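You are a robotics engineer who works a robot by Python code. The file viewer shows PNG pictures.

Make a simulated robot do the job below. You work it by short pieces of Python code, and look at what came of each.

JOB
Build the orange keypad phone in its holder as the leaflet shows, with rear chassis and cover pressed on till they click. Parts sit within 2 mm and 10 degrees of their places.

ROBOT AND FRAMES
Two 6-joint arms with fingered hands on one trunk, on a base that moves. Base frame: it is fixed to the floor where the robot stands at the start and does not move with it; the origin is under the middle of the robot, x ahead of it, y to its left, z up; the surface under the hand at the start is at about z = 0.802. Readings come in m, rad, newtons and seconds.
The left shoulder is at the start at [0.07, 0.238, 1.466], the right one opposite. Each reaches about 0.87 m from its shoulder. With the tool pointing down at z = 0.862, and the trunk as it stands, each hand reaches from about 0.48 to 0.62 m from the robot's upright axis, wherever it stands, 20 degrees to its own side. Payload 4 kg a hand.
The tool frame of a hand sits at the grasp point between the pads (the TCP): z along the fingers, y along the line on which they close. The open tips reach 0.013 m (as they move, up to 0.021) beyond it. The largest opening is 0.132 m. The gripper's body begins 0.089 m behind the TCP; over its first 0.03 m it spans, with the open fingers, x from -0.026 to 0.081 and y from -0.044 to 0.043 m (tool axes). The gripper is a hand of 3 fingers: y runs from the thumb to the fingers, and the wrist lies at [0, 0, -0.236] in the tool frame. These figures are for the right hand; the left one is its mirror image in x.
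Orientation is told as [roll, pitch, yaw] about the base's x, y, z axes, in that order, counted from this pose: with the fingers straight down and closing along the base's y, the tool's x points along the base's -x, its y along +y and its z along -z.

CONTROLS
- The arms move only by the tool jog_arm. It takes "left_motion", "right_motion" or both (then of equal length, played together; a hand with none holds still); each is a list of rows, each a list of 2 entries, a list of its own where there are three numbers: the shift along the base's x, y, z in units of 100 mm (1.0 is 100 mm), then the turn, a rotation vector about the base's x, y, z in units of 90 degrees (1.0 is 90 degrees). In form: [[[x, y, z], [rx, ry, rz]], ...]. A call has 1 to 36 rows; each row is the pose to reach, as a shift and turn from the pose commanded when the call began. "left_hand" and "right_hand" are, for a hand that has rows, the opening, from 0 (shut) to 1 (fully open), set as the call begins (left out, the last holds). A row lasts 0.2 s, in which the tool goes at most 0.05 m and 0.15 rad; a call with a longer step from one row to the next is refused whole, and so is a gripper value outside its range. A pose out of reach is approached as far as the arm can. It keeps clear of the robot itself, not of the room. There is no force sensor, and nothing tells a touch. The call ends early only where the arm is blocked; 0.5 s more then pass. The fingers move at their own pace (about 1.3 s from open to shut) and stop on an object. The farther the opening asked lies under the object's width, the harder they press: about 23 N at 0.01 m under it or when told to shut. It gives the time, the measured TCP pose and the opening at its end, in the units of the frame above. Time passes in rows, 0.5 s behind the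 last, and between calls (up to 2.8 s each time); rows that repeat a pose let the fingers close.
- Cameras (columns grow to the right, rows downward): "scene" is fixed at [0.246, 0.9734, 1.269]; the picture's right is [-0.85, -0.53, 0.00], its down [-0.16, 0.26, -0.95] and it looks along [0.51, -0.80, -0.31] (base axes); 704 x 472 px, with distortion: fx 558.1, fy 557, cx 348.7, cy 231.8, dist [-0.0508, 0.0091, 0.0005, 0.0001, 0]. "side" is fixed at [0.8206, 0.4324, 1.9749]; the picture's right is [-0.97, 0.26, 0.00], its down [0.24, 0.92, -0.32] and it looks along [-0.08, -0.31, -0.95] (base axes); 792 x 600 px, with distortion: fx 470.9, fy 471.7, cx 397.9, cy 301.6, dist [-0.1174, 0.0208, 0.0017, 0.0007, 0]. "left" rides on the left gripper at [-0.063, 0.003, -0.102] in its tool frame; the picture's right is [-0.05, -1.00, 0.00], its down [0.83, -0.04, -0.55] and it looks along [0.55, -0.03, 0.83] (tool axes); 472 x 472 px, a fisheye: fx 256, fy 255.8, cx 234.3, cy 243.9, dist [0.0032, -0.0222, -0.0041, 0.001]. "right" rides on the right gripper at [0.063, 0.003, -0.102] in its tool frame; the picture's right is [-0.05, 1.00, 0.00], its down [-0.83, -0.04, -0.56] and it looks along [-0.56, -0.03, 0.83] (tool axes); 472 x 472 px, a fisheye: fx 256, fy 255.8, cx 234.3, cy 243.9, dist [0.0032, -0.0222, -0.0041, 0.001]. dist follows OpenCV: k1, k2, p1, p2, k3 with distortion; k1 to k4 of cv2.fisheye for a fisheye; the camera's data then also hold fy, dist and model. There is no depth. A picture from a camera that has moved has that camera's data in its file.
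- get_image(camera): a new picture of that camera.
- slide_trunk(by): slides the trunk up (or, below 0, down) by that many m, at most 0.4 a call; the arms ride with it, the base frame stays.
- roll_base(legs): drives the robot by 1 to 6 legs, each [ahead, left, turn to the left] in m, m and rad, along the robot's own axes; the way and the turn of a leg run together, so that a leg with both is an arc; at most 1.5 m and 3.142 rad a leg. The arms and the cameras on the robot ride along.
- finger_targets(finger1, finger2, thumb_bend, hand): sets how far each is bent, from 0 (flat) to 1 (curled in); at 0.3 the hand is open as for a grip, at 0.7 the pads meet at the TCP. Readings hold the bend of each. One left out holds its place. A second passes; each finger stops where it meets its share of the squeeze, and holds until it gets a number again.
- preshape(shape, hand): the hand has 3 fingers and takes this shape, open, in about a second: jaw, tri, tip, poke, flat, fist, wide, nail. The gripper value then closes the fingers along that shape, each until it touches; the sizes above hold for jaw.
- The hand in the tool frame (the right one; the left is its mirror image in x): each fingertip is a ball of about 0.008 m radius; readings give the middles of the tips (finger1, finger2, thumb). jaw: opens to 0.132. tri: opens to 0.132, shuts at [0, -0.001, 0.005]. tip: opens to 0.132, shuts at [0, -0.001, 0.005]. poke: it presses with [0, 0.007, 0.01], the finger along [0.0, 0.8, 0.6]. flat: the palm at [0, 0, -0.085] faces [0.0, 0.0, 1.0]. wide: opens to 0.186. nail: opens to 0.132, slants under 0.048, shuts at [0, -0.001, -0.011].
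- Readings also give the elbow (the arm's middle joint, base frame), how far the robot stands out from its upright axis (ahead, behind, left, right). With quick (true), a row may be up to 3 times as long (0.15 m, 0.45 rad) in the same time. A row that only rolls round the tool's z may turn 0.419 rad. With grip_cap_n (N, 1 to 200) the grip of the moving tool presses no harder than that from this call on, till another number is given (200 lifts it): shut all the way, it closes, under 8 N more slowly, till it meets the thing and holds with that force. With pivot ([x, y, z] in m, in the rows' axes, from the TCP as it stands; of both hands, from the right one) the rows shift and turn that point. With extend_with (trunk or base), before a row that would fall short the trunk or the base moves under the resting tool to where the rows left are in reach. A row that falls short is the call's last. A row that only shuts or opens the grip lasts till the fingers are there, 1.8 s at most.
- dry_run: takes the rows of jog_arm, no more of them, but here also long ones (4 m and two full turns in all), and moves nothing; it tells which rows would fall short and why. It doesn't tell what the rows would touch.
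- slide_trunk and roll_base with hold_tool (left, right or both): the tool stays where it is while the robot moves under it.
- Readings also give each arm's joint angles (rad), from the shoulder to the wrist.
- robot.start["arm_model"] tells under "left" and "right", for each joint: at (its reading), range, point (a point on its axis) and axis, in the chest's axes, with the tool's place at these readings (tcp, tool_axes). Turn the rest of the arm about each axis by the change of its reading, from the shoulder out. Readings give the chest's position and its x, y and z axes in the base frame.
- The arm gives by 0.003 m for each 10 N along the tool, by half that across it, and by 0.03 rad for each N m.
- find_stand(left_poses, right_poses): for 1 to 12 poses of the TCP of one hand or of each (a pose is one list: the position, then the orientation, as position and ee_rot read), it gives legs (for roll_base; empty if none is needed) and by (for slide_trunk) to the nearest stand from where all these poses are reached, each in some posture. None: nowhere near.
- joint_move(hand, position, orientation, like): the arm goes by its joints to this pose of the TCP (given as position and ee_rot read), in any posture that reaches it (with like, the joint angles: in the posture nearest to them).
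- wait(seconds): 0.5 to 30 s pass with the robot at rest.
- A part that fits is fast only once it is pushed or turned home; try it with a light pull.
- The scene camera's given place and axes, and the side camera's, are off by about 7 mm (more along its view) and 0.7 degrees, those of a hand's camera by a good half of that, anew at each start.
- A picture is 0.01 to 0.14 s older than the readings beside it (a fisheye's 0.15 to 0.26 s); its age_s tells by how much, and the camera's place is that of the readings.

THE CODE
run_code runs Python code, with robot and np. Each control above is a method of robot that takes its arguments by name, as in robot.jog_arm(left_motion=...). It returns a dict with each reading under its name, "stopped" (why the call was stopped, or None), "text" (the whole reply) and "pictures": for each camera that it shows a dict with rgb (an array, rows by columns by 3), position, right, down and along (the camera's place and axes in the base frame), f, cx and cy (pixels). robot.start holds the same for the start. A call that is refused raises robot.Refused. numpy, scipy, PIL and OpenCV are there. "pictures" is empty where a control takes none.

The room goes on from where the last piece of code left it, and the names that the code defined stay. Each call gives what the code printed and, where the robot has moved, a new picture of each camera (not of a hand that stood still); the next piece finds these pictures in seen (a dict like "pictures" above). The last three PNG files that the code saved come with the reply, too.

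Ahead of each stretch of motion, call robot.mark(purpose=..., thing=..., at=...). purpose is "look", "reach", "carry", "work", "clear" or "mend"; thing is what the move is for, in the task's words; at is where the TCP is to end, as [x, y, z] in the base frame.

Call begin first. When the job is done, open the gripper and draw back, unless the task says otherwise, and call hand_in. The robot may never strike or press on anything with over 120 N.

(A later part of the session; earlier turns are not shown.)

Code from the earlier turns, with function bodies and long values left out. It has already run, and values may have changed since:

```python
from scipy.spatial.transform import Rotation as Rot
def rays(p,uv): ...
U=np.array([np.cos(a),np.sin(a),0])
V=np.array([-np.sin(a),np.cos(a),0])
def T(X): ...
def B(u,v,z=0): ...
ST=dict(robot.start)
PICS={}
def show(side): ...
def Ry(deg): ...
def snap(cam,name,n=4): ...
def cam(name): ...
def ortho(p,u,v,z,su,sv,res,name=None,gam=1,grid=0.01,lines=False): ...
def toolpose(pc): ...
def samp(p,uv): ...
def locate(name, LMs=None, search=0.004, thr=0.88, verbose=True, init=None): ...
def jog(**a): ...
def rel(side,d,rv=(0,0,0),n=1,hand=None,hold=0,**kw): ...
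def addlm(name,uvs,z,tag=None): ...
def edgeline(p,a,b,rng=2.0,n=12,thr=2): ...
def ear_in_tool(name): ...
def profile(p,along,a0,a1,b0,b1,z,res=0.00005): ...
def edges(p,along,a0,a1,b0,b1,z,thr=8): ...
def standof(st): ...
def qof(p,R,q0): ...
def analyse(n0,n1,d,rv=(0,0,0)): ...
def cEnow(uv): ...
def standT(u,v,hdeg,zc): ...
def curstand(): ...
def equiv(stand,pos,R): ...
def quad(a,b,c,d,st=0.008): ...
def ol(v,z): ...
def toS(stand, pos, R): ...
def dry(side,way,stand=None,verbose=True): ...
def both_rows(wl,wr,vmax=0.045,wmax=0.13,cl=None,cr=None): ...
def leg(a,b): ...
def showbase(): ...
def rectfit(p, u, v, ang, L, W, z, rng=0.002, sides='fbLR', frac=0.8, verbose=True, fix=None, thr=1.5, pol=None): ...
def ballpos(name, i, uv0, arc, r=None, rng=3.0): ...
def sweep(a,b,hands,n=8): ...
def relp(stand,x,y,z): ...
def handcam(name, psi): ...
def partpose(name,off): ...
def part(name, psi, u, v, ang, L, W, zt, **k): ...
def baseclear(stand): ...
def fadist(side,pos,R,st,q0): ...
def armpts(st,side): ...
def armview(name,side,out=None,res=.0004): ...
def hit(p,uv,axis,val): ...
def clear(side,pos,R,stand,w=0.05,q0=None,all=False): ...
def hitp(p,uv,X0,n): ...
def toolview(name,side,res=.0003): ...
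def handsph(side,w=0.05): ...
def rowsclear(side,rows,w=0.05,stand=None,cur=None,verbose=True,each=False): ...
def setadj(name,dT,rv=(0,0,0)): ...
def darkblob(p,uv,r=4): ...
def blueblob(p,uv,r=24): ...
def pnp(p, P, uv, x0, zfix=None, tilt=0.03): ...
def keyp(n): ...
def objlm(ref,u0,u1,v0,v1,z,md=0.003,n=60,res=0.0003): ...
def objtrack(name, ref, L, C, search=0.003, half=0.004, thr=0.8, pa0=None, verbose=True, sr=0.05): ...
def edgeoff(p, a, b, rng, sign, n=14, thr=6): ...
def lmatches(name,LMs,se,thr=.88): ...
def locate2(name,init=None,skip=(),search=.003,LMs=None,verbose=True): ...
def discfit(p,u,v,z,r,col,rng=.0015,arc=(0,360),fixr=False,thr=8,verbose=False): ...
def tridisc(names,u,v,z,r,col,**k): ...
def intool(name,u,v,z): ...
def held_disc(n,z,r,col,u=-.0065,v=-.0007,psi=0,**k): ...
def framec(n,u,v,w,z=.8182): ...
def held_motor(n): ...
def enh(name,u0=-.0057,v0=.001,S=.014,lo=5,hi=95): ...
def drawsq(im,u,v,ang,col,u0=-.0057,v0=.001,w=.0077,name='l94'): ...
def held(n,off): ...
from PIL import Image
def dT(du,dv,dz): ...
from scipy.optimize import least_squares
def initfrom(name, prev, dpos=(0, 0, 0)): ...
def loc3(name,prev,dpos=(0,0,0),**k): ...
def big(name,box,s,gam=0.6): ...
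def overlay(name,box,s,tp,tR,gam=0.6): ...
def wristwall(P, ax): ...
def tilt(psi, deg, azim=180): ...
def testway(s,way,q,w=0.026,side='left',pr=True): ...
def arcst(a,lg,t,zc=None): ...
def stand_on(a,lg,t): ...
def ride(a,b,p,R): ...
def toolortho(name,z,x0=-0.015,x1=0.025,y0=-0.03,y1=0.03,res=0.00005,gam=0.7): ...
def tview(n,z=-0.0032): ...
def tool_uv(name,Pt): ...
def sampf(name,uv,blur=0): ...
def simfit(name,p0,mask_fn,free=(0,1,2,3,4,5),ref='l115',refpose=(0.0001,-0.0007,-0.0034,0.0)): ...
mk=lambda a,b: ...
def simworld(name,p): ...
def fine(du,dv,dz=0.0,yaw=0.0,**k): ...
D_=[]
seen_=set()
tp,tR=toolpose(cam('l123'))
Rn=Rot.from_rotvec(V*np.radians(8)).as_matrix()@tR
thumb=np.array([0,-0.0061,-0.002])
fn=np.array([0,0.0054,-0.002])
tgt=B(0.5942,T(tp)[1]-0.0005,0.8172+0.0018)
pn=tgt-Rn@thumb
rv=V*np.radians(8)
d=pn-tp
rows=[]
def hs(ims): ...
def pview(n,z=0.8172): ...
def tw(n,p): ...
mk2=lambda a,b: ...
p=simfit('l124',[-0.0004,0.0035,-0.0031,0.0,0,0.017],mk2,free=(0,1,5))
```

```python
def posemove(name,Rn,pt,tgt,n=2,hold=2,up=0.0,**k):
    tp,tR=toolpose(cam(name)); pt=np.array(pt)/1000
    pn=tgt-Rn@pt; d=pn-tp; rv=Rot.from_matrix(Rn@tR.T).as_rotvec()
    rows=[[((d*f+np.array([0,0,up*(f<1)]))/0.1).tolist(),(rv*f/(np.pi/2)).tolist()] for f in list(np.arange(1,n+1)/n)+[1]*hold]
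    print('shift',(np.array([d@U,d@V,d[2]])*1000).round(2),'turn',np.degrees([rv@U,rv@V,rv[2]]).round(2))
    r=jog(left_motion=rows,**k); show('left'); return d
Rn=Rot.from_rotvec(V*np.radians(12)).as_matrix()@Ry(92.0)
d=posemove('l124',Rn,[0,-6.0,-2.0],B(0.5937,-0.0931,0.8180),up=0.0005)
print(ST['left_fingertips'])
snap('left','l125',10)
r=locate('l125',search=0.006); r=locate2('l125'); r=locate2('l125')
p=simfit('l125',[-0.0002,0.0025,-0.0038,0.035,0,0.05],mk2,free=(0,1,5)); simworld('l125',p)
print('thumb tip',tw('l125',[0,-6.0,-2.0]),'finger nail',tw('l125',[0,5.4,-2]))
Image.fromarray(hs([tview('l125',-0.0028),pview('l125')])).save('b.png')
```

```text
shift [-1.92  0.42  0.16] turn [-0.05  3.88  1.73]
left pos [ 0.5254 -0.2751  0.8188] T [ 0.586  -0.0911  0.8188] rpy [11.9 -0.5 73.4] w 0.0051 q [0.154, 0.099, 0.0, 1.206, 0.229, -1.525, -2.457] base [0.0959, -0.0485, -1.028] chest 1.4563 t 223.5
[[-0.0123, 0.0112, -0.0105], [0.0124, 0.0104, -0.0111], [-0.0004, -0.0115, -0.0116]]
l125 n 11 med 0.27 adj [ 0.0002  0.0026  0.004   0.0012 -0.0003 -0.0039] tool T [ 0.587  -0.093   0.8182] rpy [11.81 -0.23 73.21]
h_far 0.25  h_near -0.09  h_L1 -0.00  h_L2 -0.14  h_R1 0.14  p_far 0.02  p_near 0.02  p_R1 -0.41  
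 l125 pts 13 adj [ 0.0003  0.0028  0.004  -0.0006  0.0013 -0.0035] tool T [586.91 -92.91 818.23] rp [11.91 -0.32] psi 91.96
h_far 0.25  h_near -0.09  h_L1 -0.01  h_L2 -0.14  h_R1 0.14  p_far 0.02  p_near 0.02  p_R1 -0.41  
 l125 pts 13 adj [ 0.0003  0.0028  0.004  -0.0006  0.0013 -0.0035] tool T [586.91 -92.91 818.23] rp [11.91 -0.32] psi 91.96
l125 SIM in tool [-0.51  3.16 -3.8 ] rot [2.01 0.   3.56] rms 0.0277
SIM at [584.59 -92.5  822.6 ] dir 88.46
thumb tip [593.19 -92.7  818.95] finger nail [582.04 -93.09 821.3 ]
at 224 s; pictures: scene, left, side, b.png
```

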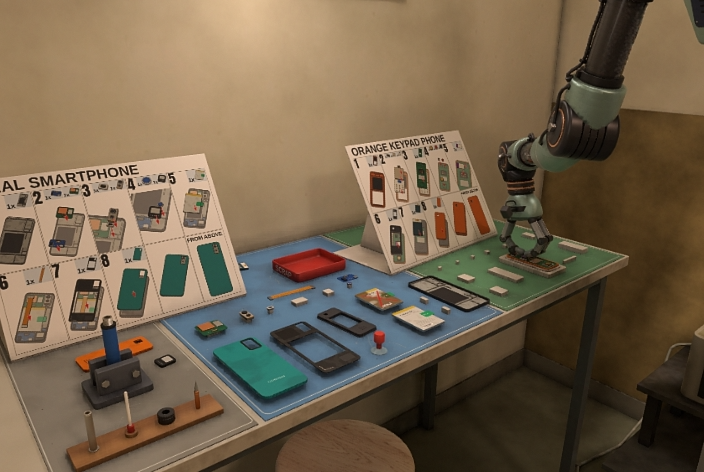

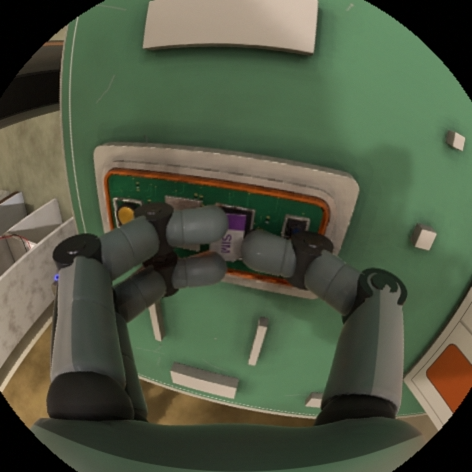

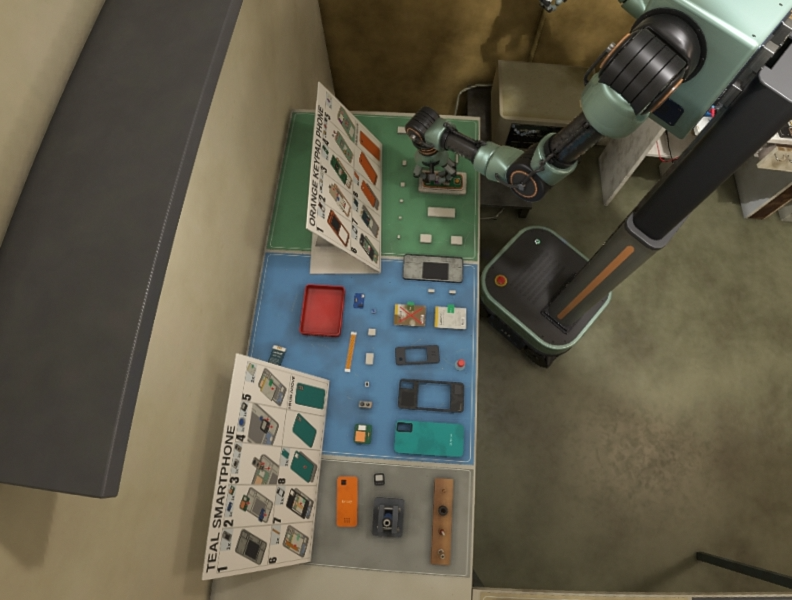

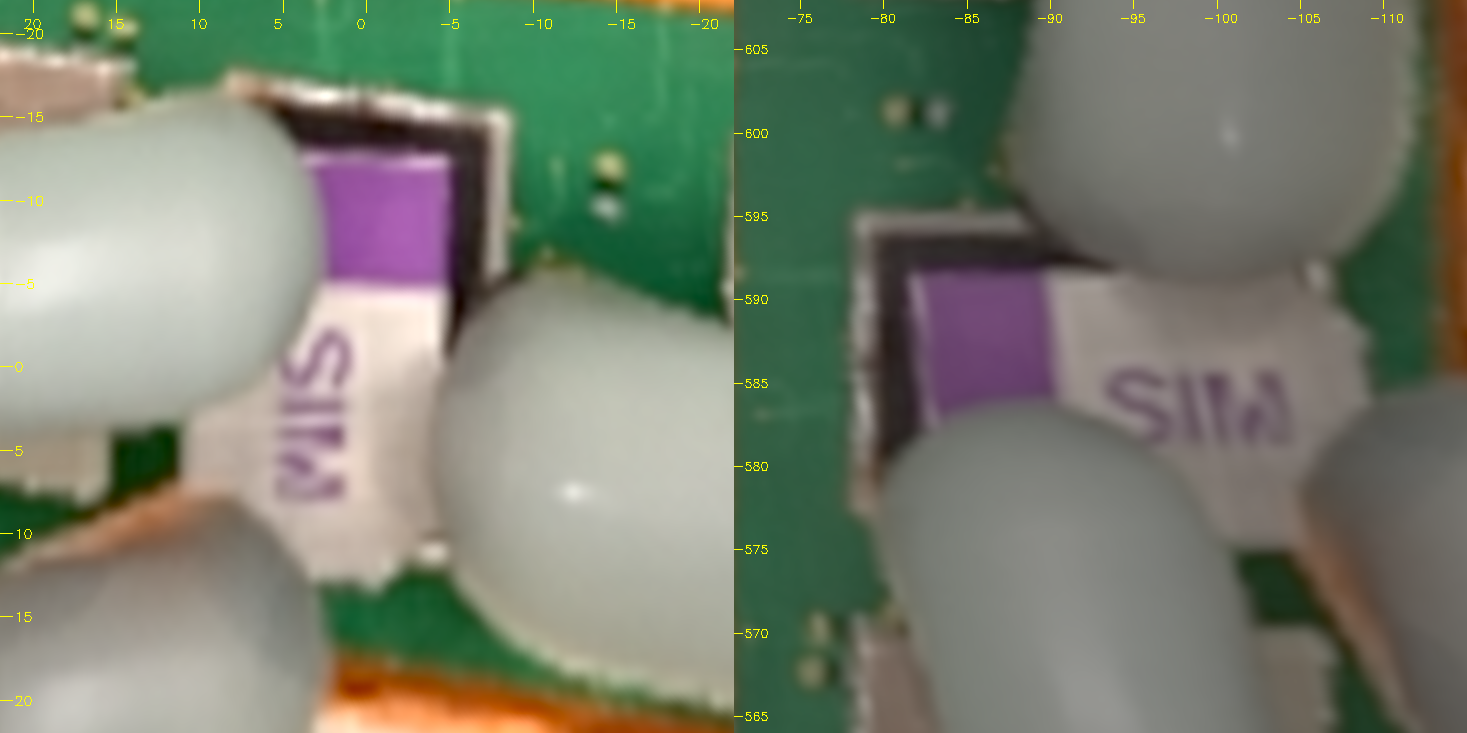

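```python
from scipy.ndimage import map_coordinates, gaussian_filter
def sampg(img,uv): return map_coordinates(img,[uv[...,1],uv[...,0]],order=3,prefilter=False)
from scipy.ndimage import spline_filter
def featimg(name):
    I=np.array(PICS[name]['fl'],float); g=np.log(I[...,1]+5)-0.5*np.log(I[...,0]+5)-0.5*np.log(I[...,2]+5)
    l=np.log(I.mean(2)+5)
    return spline_filter(gaussian_filter(g,0.3)), spline_filter(gaussian_filter(l,0.3))
def simfit2(name,p0,mask_fn,free=(0,1,2,3,4,5),ref='l115',refpose=(-0.00007,-0.00072,-0.0034)):
    a,b=np.meshgrid(np.arange(-0.0116,0.0117,0.0002),np.arange(-0.0066,0.0067,0.0002),indexing='ij')
    M=mask_fn(a,b); Q=np.stack([a[M],b[M],0*a[M]],-1)
    fa=sampg(featimg(ref)[1],tool_uv(ref,Q+np.array(refpose))); Fi=featimg(name)[1]
    aa,bb=Q[:,0]*100,Q[:,1]*100
    free=list(free)
    def f(y):
        p=np.array(p0,float); p[free]+=y
        fb=sampg(Fi,tool_uv(name,Q@Rot.from_rotvec(p[3:]).as_matrix().T+p[:3]))
        G=np.c_[fa,fa*aa,np.ones(len(fb)),aa,bb,aa*aa,bb*bb,aa*bb,aa**3]; k=np.linalg.lstsq(G,fb,rcond=None)[0]
        return G@k-fb
    sc=np.array([1e-3]*3+[0.05]*3)[free]
    s=least_squares(lambda z:f((z-1)*sc),np.ones(len(free)),diff_step=0.02,loss='soft_l1',f_scale=0.03)
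    p=np.array(p0,float); p[free]+=(s.x-1)*sc
    print(name,'SIM in tool',(p[:3]*1000).round(2),'rot',np.degrees(p[3:]).round(2),'rms',np.sqrt(np.mean(s.fun**2)).round(4))
    return p
mk3=lambda a,b:((b<-0.0015)&(a<-0.003))|((a>=-0.003)&(a<0.0095)&(b>-0.0035)&(b<0.0028)&((a>0.002)|(b<0.0003)))
for n,y in (('l116',-0.0001),('l117',0.001),('l122',0.0005),('l123',0.0092),('l124',0.0023),('l125',0.0031)):
    p=simfit2(n,[-0.0004,y,-0.0034,0,0,0.02],mk3,free=(0,1,5))
    p=simfit2(n,p,mk3,free=(0,1,3,5))
Image.fromarray(np.vstack([hs([big(n,(195,195,285,295),5,0.7) for n in ('l117','l118','l122')]),hs([big(n,(195,195,285,295),5,0.7) for n in ('l123','l124','l125')])])).save('a.png')
```

```text
l116 SIM in tool [-0.47 -0.02 -3.4 ] rot [ 0.    0.   -0.76] rms 0.0669
l116 SIM in tool [-0.56  0.01 -3.4 ] rot [ 7.47  0.   -2.99] rms 0.0645
l117 SIM in tool [-0.46  1.04 -3.4 ] rot [0.   0.   0.06] rms 0.066
l117 SIM in tool [-0.48  1.04 -3.4 ] rot [ 1.79  0.   -0.53] rms 0.0656
l122 SIM in tool [-0.57  0.68 -3.4 ] rot [0.   0.   1.68] rms 0.0812
l122 SIM in tool [-0.6   0.71 -3.4 ] rot [2.66 0.   0.99] rms 0.0809
l123 SIM in tool [-0.41  9.29 -3.4 ] rot [0.   0.   1.73] rms 0.0595
l123 SIM in tool [-0.39  9.28 -3.4 ] rot [-1.54  0.    2.13] rms 0.0596
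l124 SIM in tool [ 0.15  2.45 -3.4 ] rot [0.  0.  2.8] rms 0.0454
l124 SIM in tool [ 0.16  2.45 -3.4 ] rot [-0.75  0.    2.97] rms 0.0455
l125 SIM in tool [-0.33  3.22 -3.4 ] rot [0.   0.   3.14] rms 0.0631
l125 SIM in tool [-0.36  3.24 -3.4 ] rot [2.59 0.   2.38] rms 0.0618
at 224 s; pictures: a.png
```

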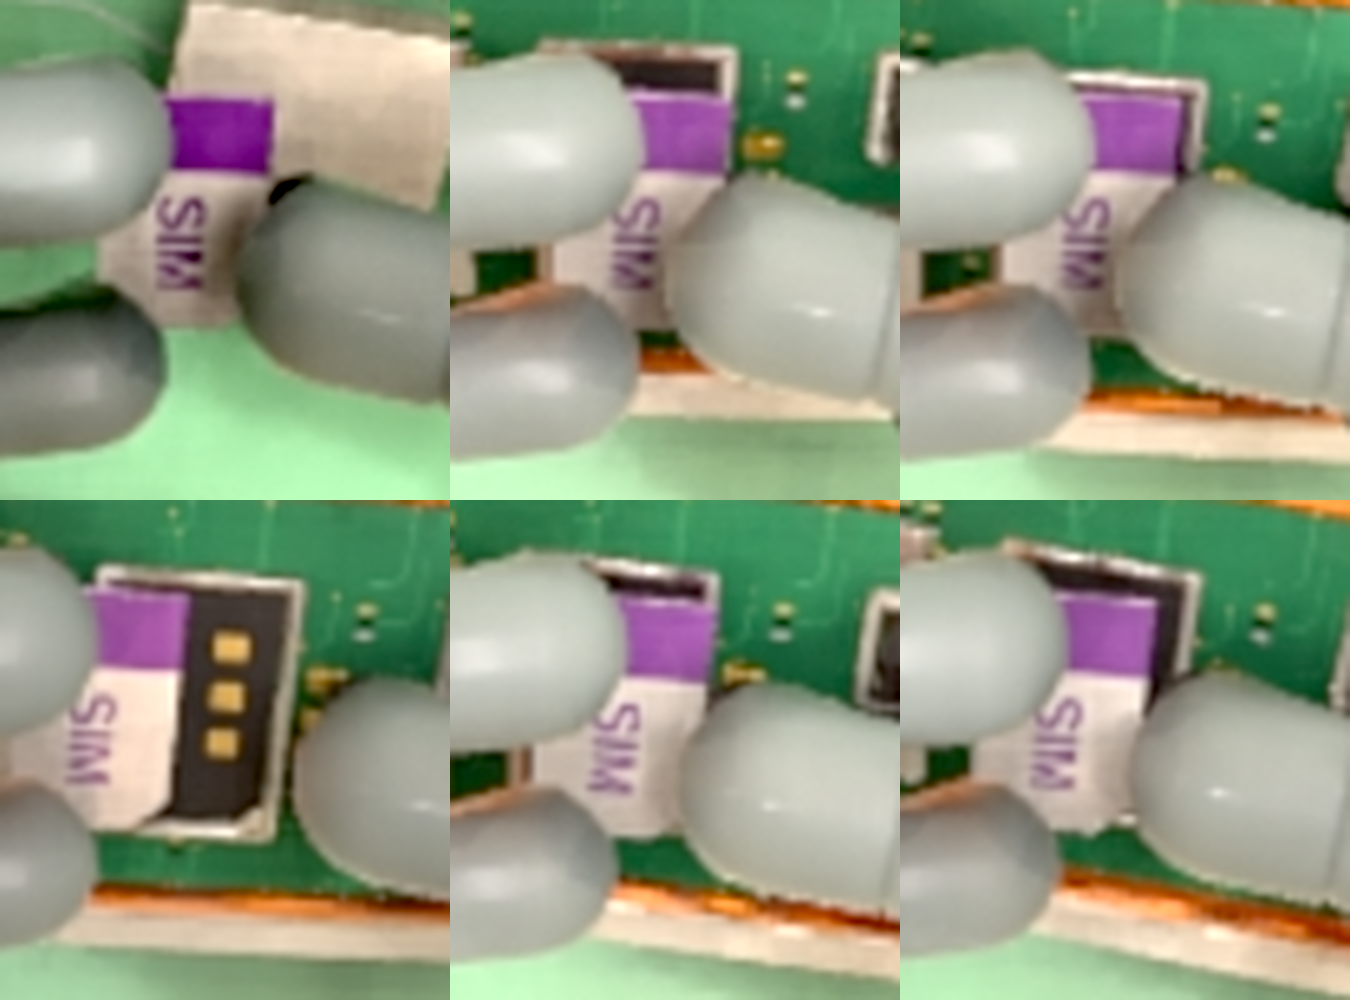

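```python
rel('left',dT(0.0008,0.0,-0.0036),n=2,hold=2)
print(ST['left_fingertips'])
snap('left','l126',10)
r=loc3('l126','l125',dT(0.0008,0,-0.003),search=0.002); r=locate2('l126'); r=locate2('l126')
p=simfit2('l126',[-0.0004,0.0031,-0.0034,0.03,0,0.04],mk3,free=(0,1,5)); simworld('l126',p)
print('thumb tip',tw('l126',[0,-6.0,-2.0]),'finger nail',tw('l126',[0,5.4,-2]))
Image.fromarray(hs([tview('l126',-0.0028),pview('l126')])).save('b.png')
Image.fromarray(hs([big(n,(195,195,285,295),7,0.7) for n in ('l125','l126')])).save('a.png')
```

```text
left pos [ 0.5273 -0.2761  0.8175] T [ 0.5881 -0.0914  0.8175] rpy [11.5 -0.5 73.5] w 0.0051 q [0.159, 0.099, 0.0, 1.192, 0.225, -1.513, -2.459] base [0.0959, -0.0485, -1.028] chest 1.4558 t 224.8
[[-0.0117, 0.0114, -0.01], [0.0114, 0.0111, -0.0096], [-0.0002, -0.0113, -0.013]]
h_far 0.20  h_near -0.06  h_L1 0.05  h_L2 -0.11  h_R1 0.14  p_far 0.09  p_near -0.00  p_L2 -0.02  p_R1 -0.24  
 l126 pts 12 adj [-0.0008  0.0029  0.003  -0.0034  0.0007 -0.0049] tool T [587.96 -93.2  816.68] rp [11.5  -0.36] psi 91.99
h_far 0.21  h_near -0.06  h_L1 0.04  h_L2 -0.14  h_R1 0.12  p_far 0.11  p_near -0.00  p_R1 -0.25  
 l126 pts 13 adj [-0.0009  0.003   0.003  -0.0041  0.0001 -0.0045] tool T [587.95 -93.21 816.7 ] rp [11.49 -0.41] psi 92.02
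h_far 0.21  h_near -0.07  h_L1 0.04  h_L2 -0.14  h_R1 0.11  p_far 0.11  p_near -0.00  p_R1 -0.25  
 l126 pts 13 adj [-0.0009  0.003   0.003  -0.0041  0.0001 -0.0046] tool T [587.95 -93.21 816.7 ] rp [11.49 -0.41] psi 92.02
l126 SIM in tool [-0.61  3.43 -3.4 ] rot [1.72 0.   2.46] rms 0.0451
SIM at [585.24 -92.72 820.72] dir 89.6
thumb tip [594.23 -92.99 817.47] finger nail [583.06 -93.4  819.74]
at 225 s; pictures: scene, side, b.png, a.png
```

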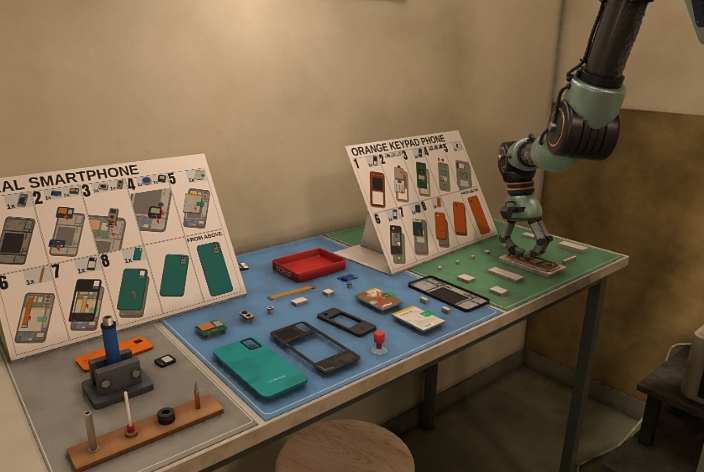

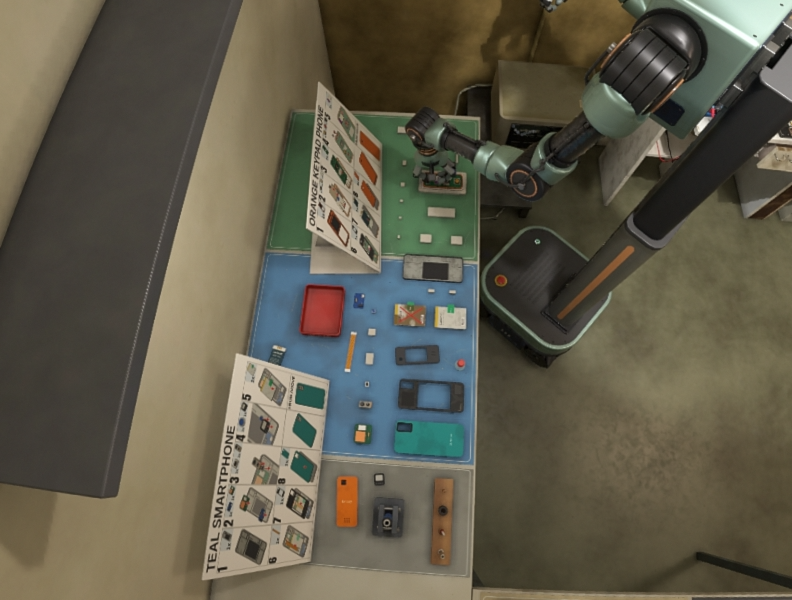

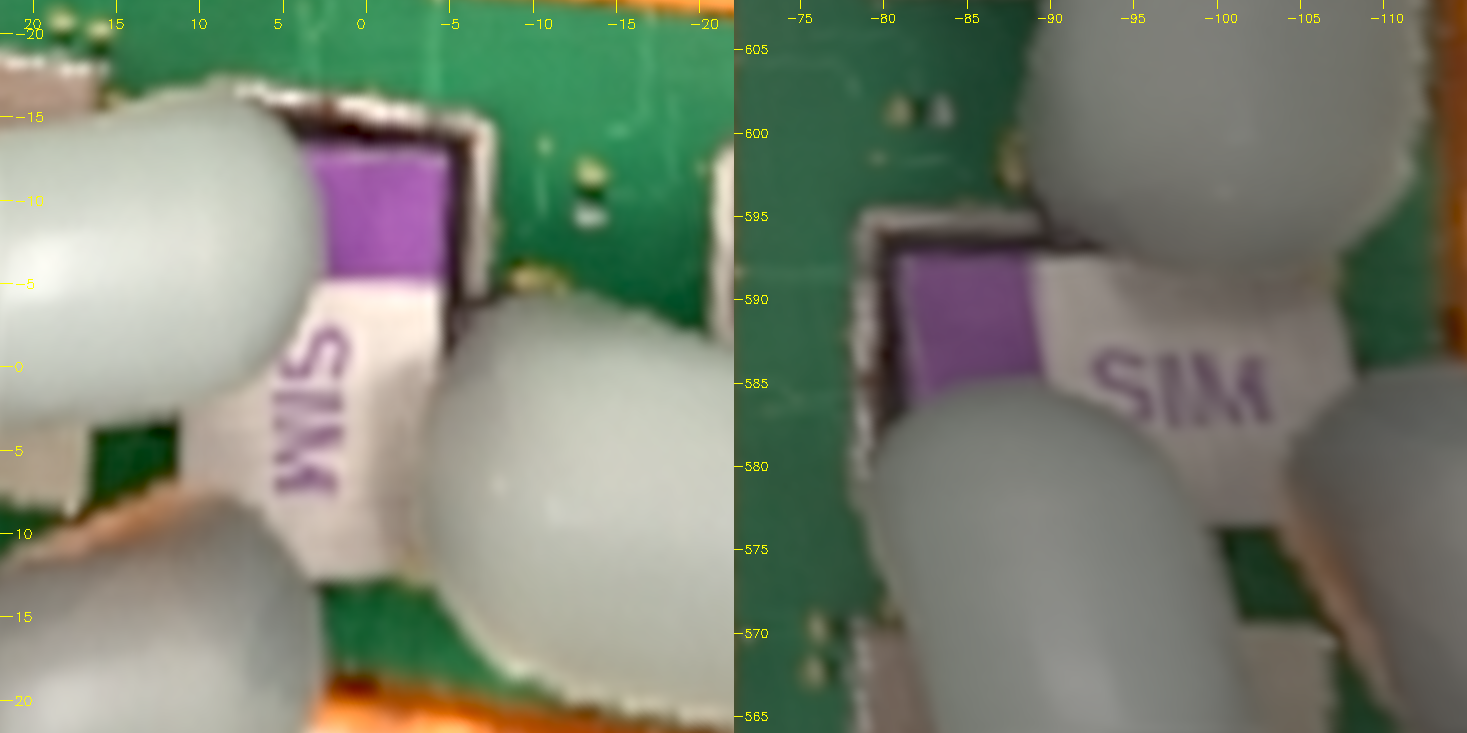

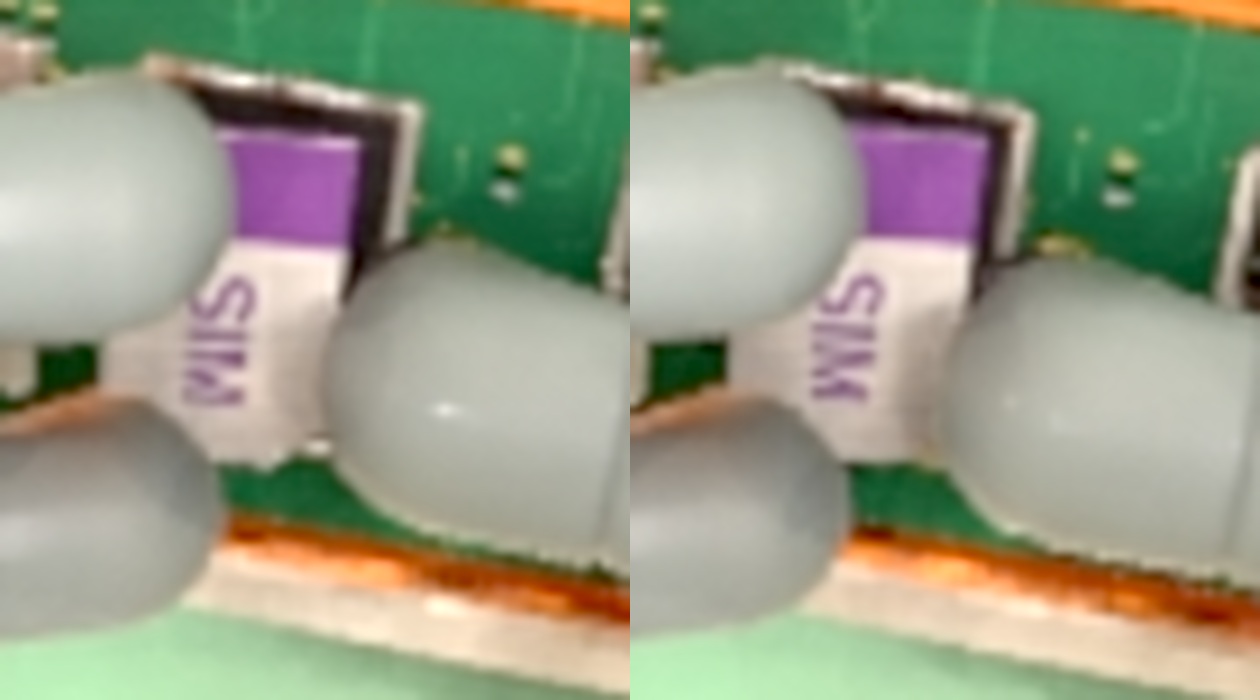

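```python
im=big('l126',(225,200,375,310),8,0.55).copy()
Image.fromarray(im).save('a.png')
snap('scene','c126',16)
Image.fromarray(big('c126',(495,215,565,275),14,0.7)).save('b.png')
# pins' height from two opposite views
ims=[]
for z in (0.8165,0.8185):
    ims.append(hs([ortho(cam(n),0.598,-0.093,z,0.016,0.02,0.00007,gam=0.7,grid=0.005) for n in ('l79','l74','l103','l118','l126')]))
Image.fromarray(np.vstack(ims)).save('c.png')
```

```text
at 225 s; pictures: a.png, b.png, c.png
```

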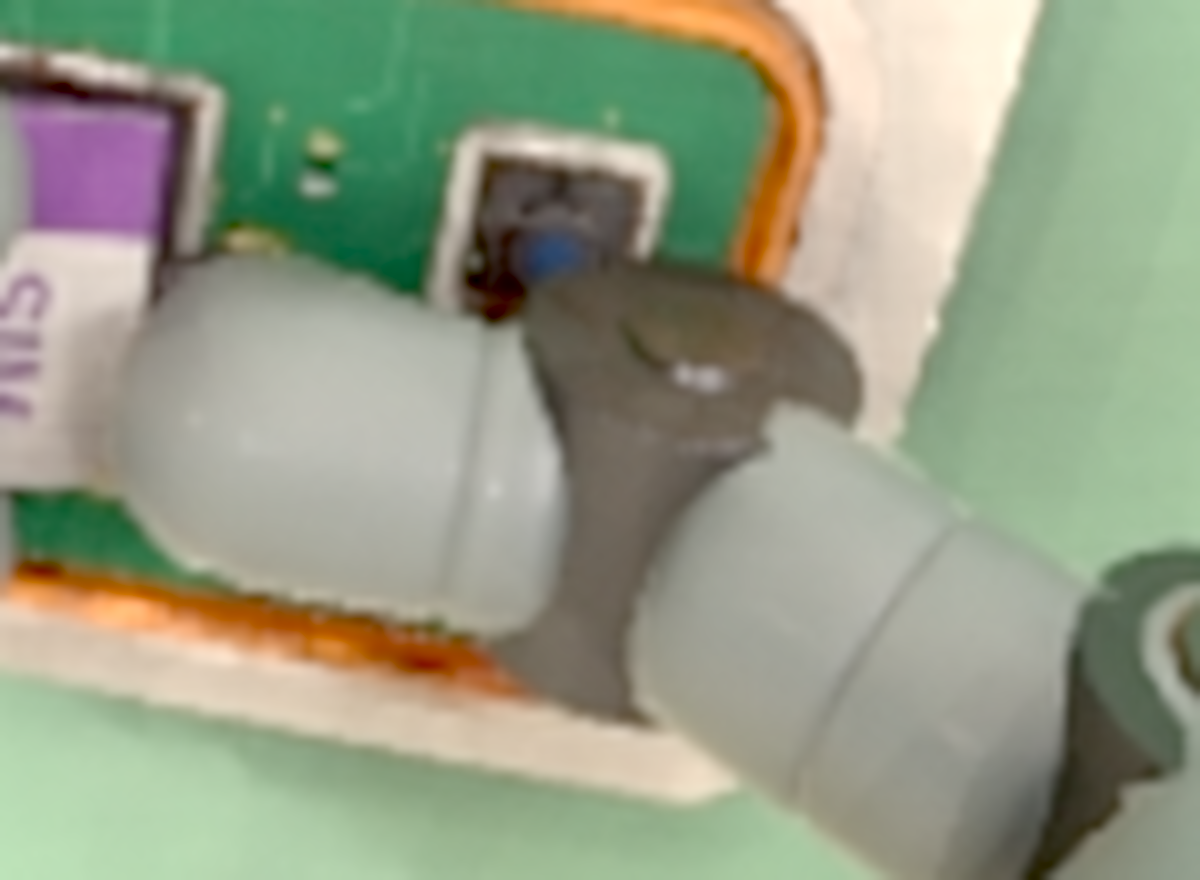

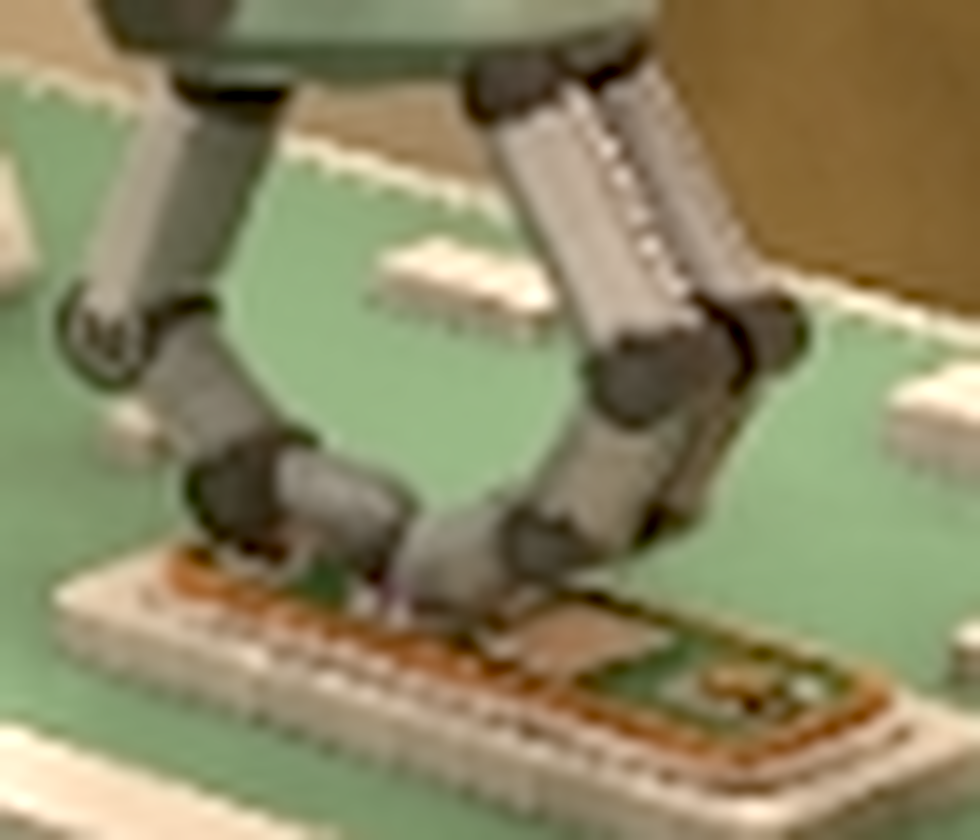

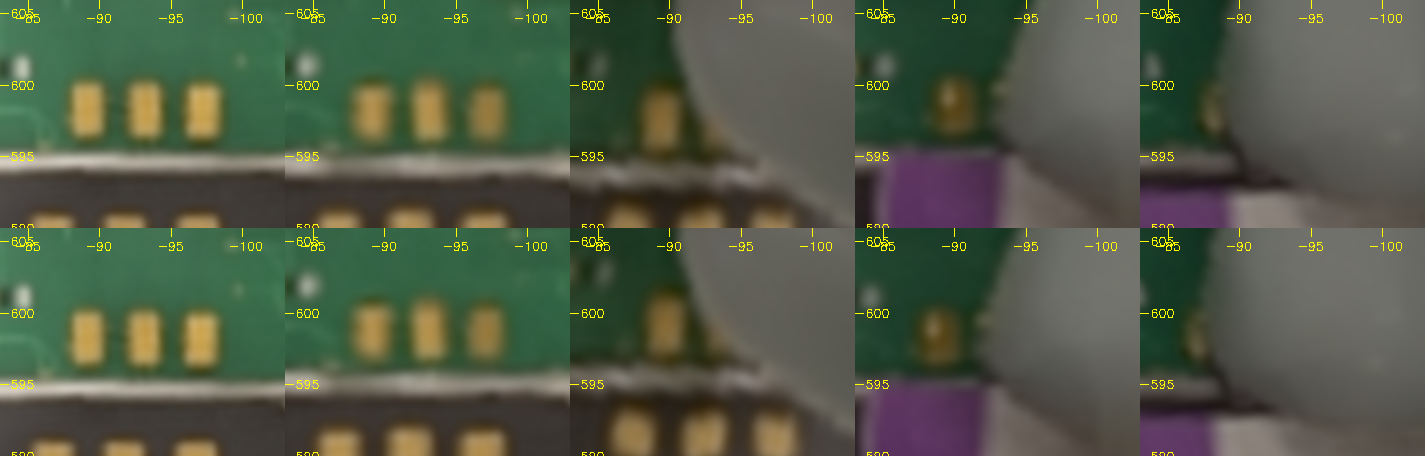

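```python
c=cam('l126'); tp,tR=toolpose(c); o=tR.T@(np.array(c['position'])-tp)
def ontx(px,x):
    d=tR.T@np.ravel(rays(c,np.array([px]))); return (o+d*(x/1000-o[0])/d[0])*1000
for xf in (-8,-9.5,-11):
    ce=ontx((225+692/8-0.5,200+352/8-0.5),xf); e1=ontx((225+522/8-0.5,200+312/8-0.5),xf); e2=ontx((225+862/8-0.5,200+392/8-0.5),xf); e3=ontx((225+660/8-0.5,200+262/8-0.5),xf); e4=ontx((225+715/8-0.5,200+447/8-0.5),xf)
    print(xf,ce.round(1),'r',np.linalg.norm(e1-e2).round(1)/2,e3.round(1),e4.round(1),'world',tw('l126',ce), 'low',tw('l126',e3))
for xf in (8,9.5,11): print('far face edge',xf,ontx((225+560/8-0.5,200+695/8-0.5),xf).round(1))
print('ball',tw('l126',[0,-11.3,-13]))
```

```text
-8 [ -8.  -31.9 -16.4] r 9.15 [ -8.  -32.4  -7.2] [ -8.  -30.9 -24.8] world [622.17 -84.06 826.44] low [620.81 -84.05 817.41]
-9.5 [ -9.5 -31.  -18.7] r 8.9 [ -9.5 -31.4  -9.9] [ -9.5 -30.  -26.9] world [621.66 -82.6  828.96] low [620.34 -82.58 820.18]
-11 [-11.  -30.  -21.1] r 8.65 [-11.  -30.4 -12.5] [-11.  -29.1 -29.1] world [621.15 -81.13 831.48] low [619.87 -81.12 822.95]
far face edge 8 [  8.  -26.3 -25.1]
far face edge 9.5 [  9.5 -26.9 -23.5]
far face edge 11 [ 11.  -27.5 -21.8]
ball [601.61 -92.8  827.19]
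at 225 s; pictures: none, as the robot has not moved
```

```python
rel('left',dT(-0.0064,-0.0002,0.0003),n=3,hand=0.0,hold=3,grip_cap_n=5)
print(ST['left_fingertips'])
snap('left','l127',10)
r=loc3('l127','l126',dT(-0.006,0,-0.0005),search=0.003); r=locate2('l127'); r=locate2('l127')
Image.fromarray(hs([tview('l127',-0.0028),pview('l127')])).save('b.png')
Image.fromarray(hs([big(n,(195,195,315,295),6,0.7) for n in ('l126','l127')])).save('a.png')
```

```text
left pos [ 0.5227 -0.2742  0.8176] T [ 0.5832 -0.0911  0.8176] rpy [11.7 -0.5 73.3] w 0.0015 q [0.141, 0.094, 0.0, 1.22, 0.22, -1.52, -2.454] base [0.096, -0.0485, -1.028] chest 1.4567 t 226.2
[[-0.0123, 0.0089, -0.0098], [0.0123, 0.0091, -0.0103], [0.0002, -0.0109, -0.0117]]
h_far 0.25  h_near -0.28  h_L1 0.02  h_L2 -0.13  h_R1 0.12  p_far -0.02  p_near 0.20  p_L1 0.14  p_L2 -0.04  p_R1 -0.32  
 l127 pts 11 adj [ 0.0012  0.0011  0.0038  0.0029  0.0028 -0.0037] tool T [583.26 -93.7  817.44] rp [11.59 -0.08] psi 91.87
h_far 0.25  h_near -0.29  h_L1 0.02  h_L2 -0.13  h_R1 0.12  p_far -0.03  p_near 0.22  p_R1 -0.37  
 l127 pts 10 adj [ 0.0012  0.0011  0.0038  0.0025  0.0024 -0.0039] tool T [583.24 -93.69 817.45] rp [11.56 -0.11] psi 91.87
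h_far 0.25  h_near -0.28  h_L1 0.02  h_L2 -0.11  h_R1 0.12  p_far -0.03  p_near 0.22  p_R1 -0.37  
 l127 pts 10 adj [ 0.0012  0.0011  0.0038  0.0025  0.0024 -0.0039] tool T [583.24 -93.69 817.45] rp [11.56 -0.11] psi 91.87
at 226 s; pictures: scene, left, side, b.png, a.png
```

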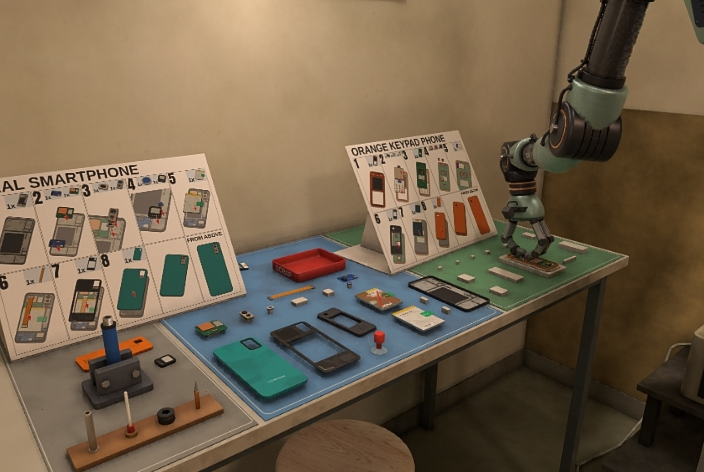

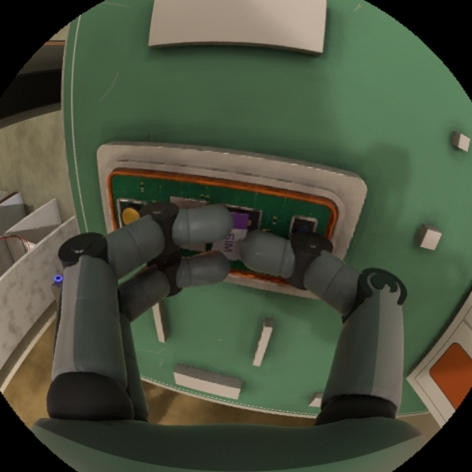

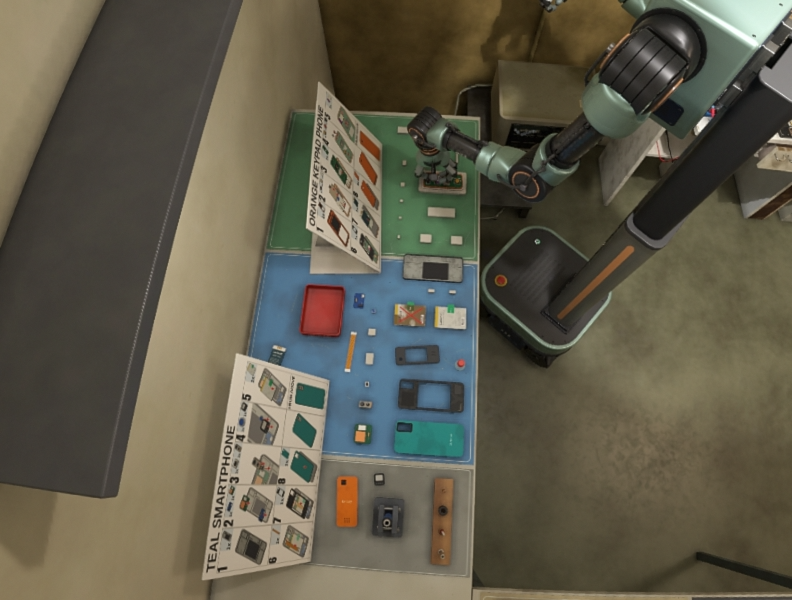

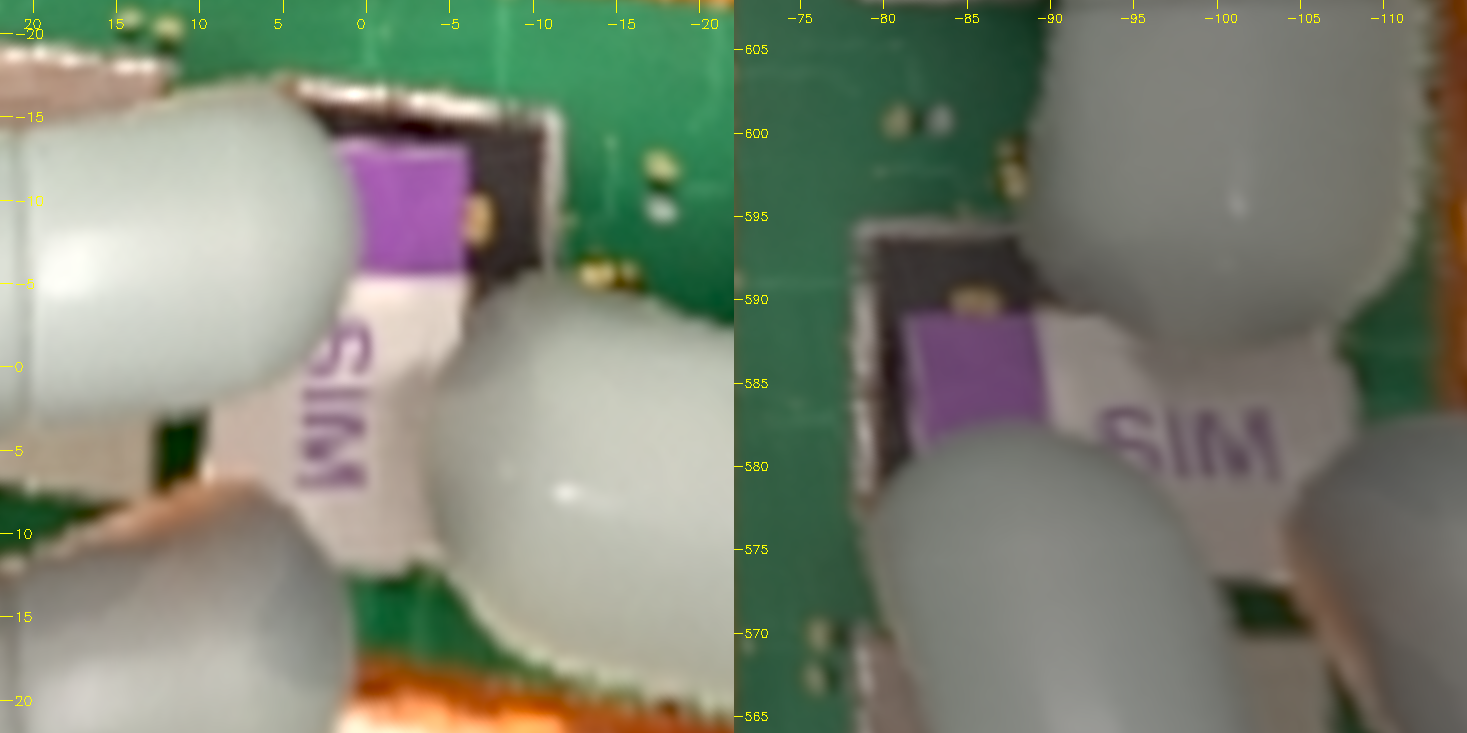

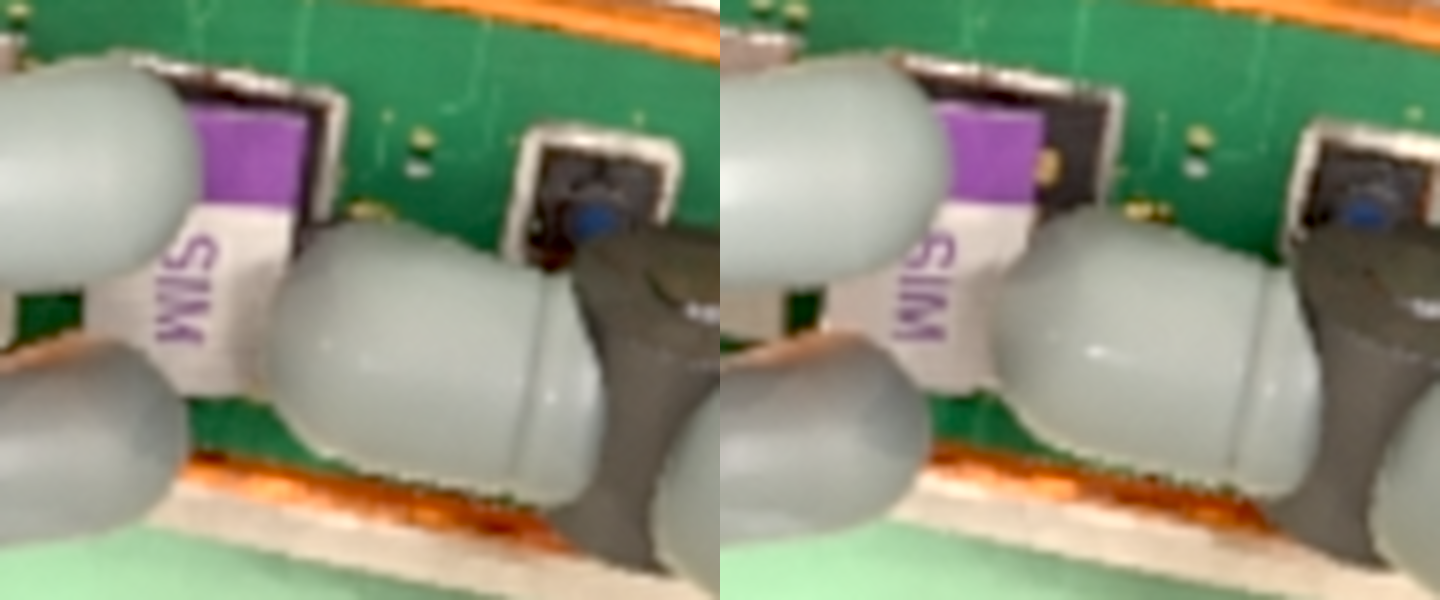

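```python
tp,tR=toolpose(cam('l127'))
Rn=Ry(91.0); rv=Rot.from_matrix(Rn@tR.T).as_rotvec()
rows=[[[0,0,0.06],[0,0,0]],[[0,0,0.12],(rv*0.4/(np.pi/2)).tolist()],[[0,0,0.17],(rv*0.8/(np.pi/2)).tolist()],[[0,0,0.19],(rv/(np.pi/2)).tolist()],[[0,0,0.19],(rv/(np.pi/2)).tolist()]]
r=jog(left_motion=rows); show('left')
print(ST['left_fingertips'])
snap('left','l128',10)
r=locate('l128',search=0.006); r=locate2('l128'); r=locate2('l128')
Image.fromarray(hs([tview('l128',-0.0028),ortho(cam('l128'),0.614,-0.093,0.8195,0.044,0.044,0.00006,gam=0.6,grid=0.005)])).save('b.png')
Image.fromarray(ortho(cam('s113'),0.62,-0.07,0.808,0.3,0.45,0.0004,gam=0.9,grid=0.05)).save('a.png')
```

```text
left pos [ 0.5205 -0.2726  0.8344] T [ 0.5806 -0.0903  0.8344] rpy [ 0.7 -0.3 72.8] w 0.0014 q [0.007, 0.03, 0.0, 1.454, 0.035, -1.471, -2.419] base [0.0959, -0.0485, -1.028] chest 1.4566 t 227.5
[[-0.0123, 0.0089, -0.0098], [0.0123, 0.0091, -0.0103], [0.0007, -0.0102, -0.011]]
l128 n 22 med 0.65 adj [-0.0004  0.0018  0.0042  0.0017  0.0066  0.0031] tool T [ 0.5812 -0.0936  0.834 ] rpy [ 1.13 -0.1  72.68]
h_far 0.17  h_near -0.06  h_L1 -0.18  h_L2 -0.59  p_far -0.21  p_near 0.06  p_L2 0.78  
 l128 pts 23 adj [-0.0003  0.0019  0.0042  0.0011  0.007   0.0049] tool T [581.22 -93.61 834.07] rp [ 1.21 -0.13] psi 91.55
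h_far 0.16  h_near -0.05  h_L1 -0.17  h_L2 -0.60  p_far -0.21  p_near 0.07  p_L2 0.78  
 l128 pts 23 adj [-0.0003  0.0019  0.0042  0.0011  0.007   0.0048] tool T [581.22 -93.61 834.07] rp [ 1.21 -0.13] psi 91.55
at 228 s; pictures: scene, left, side, b.png, a.png
```

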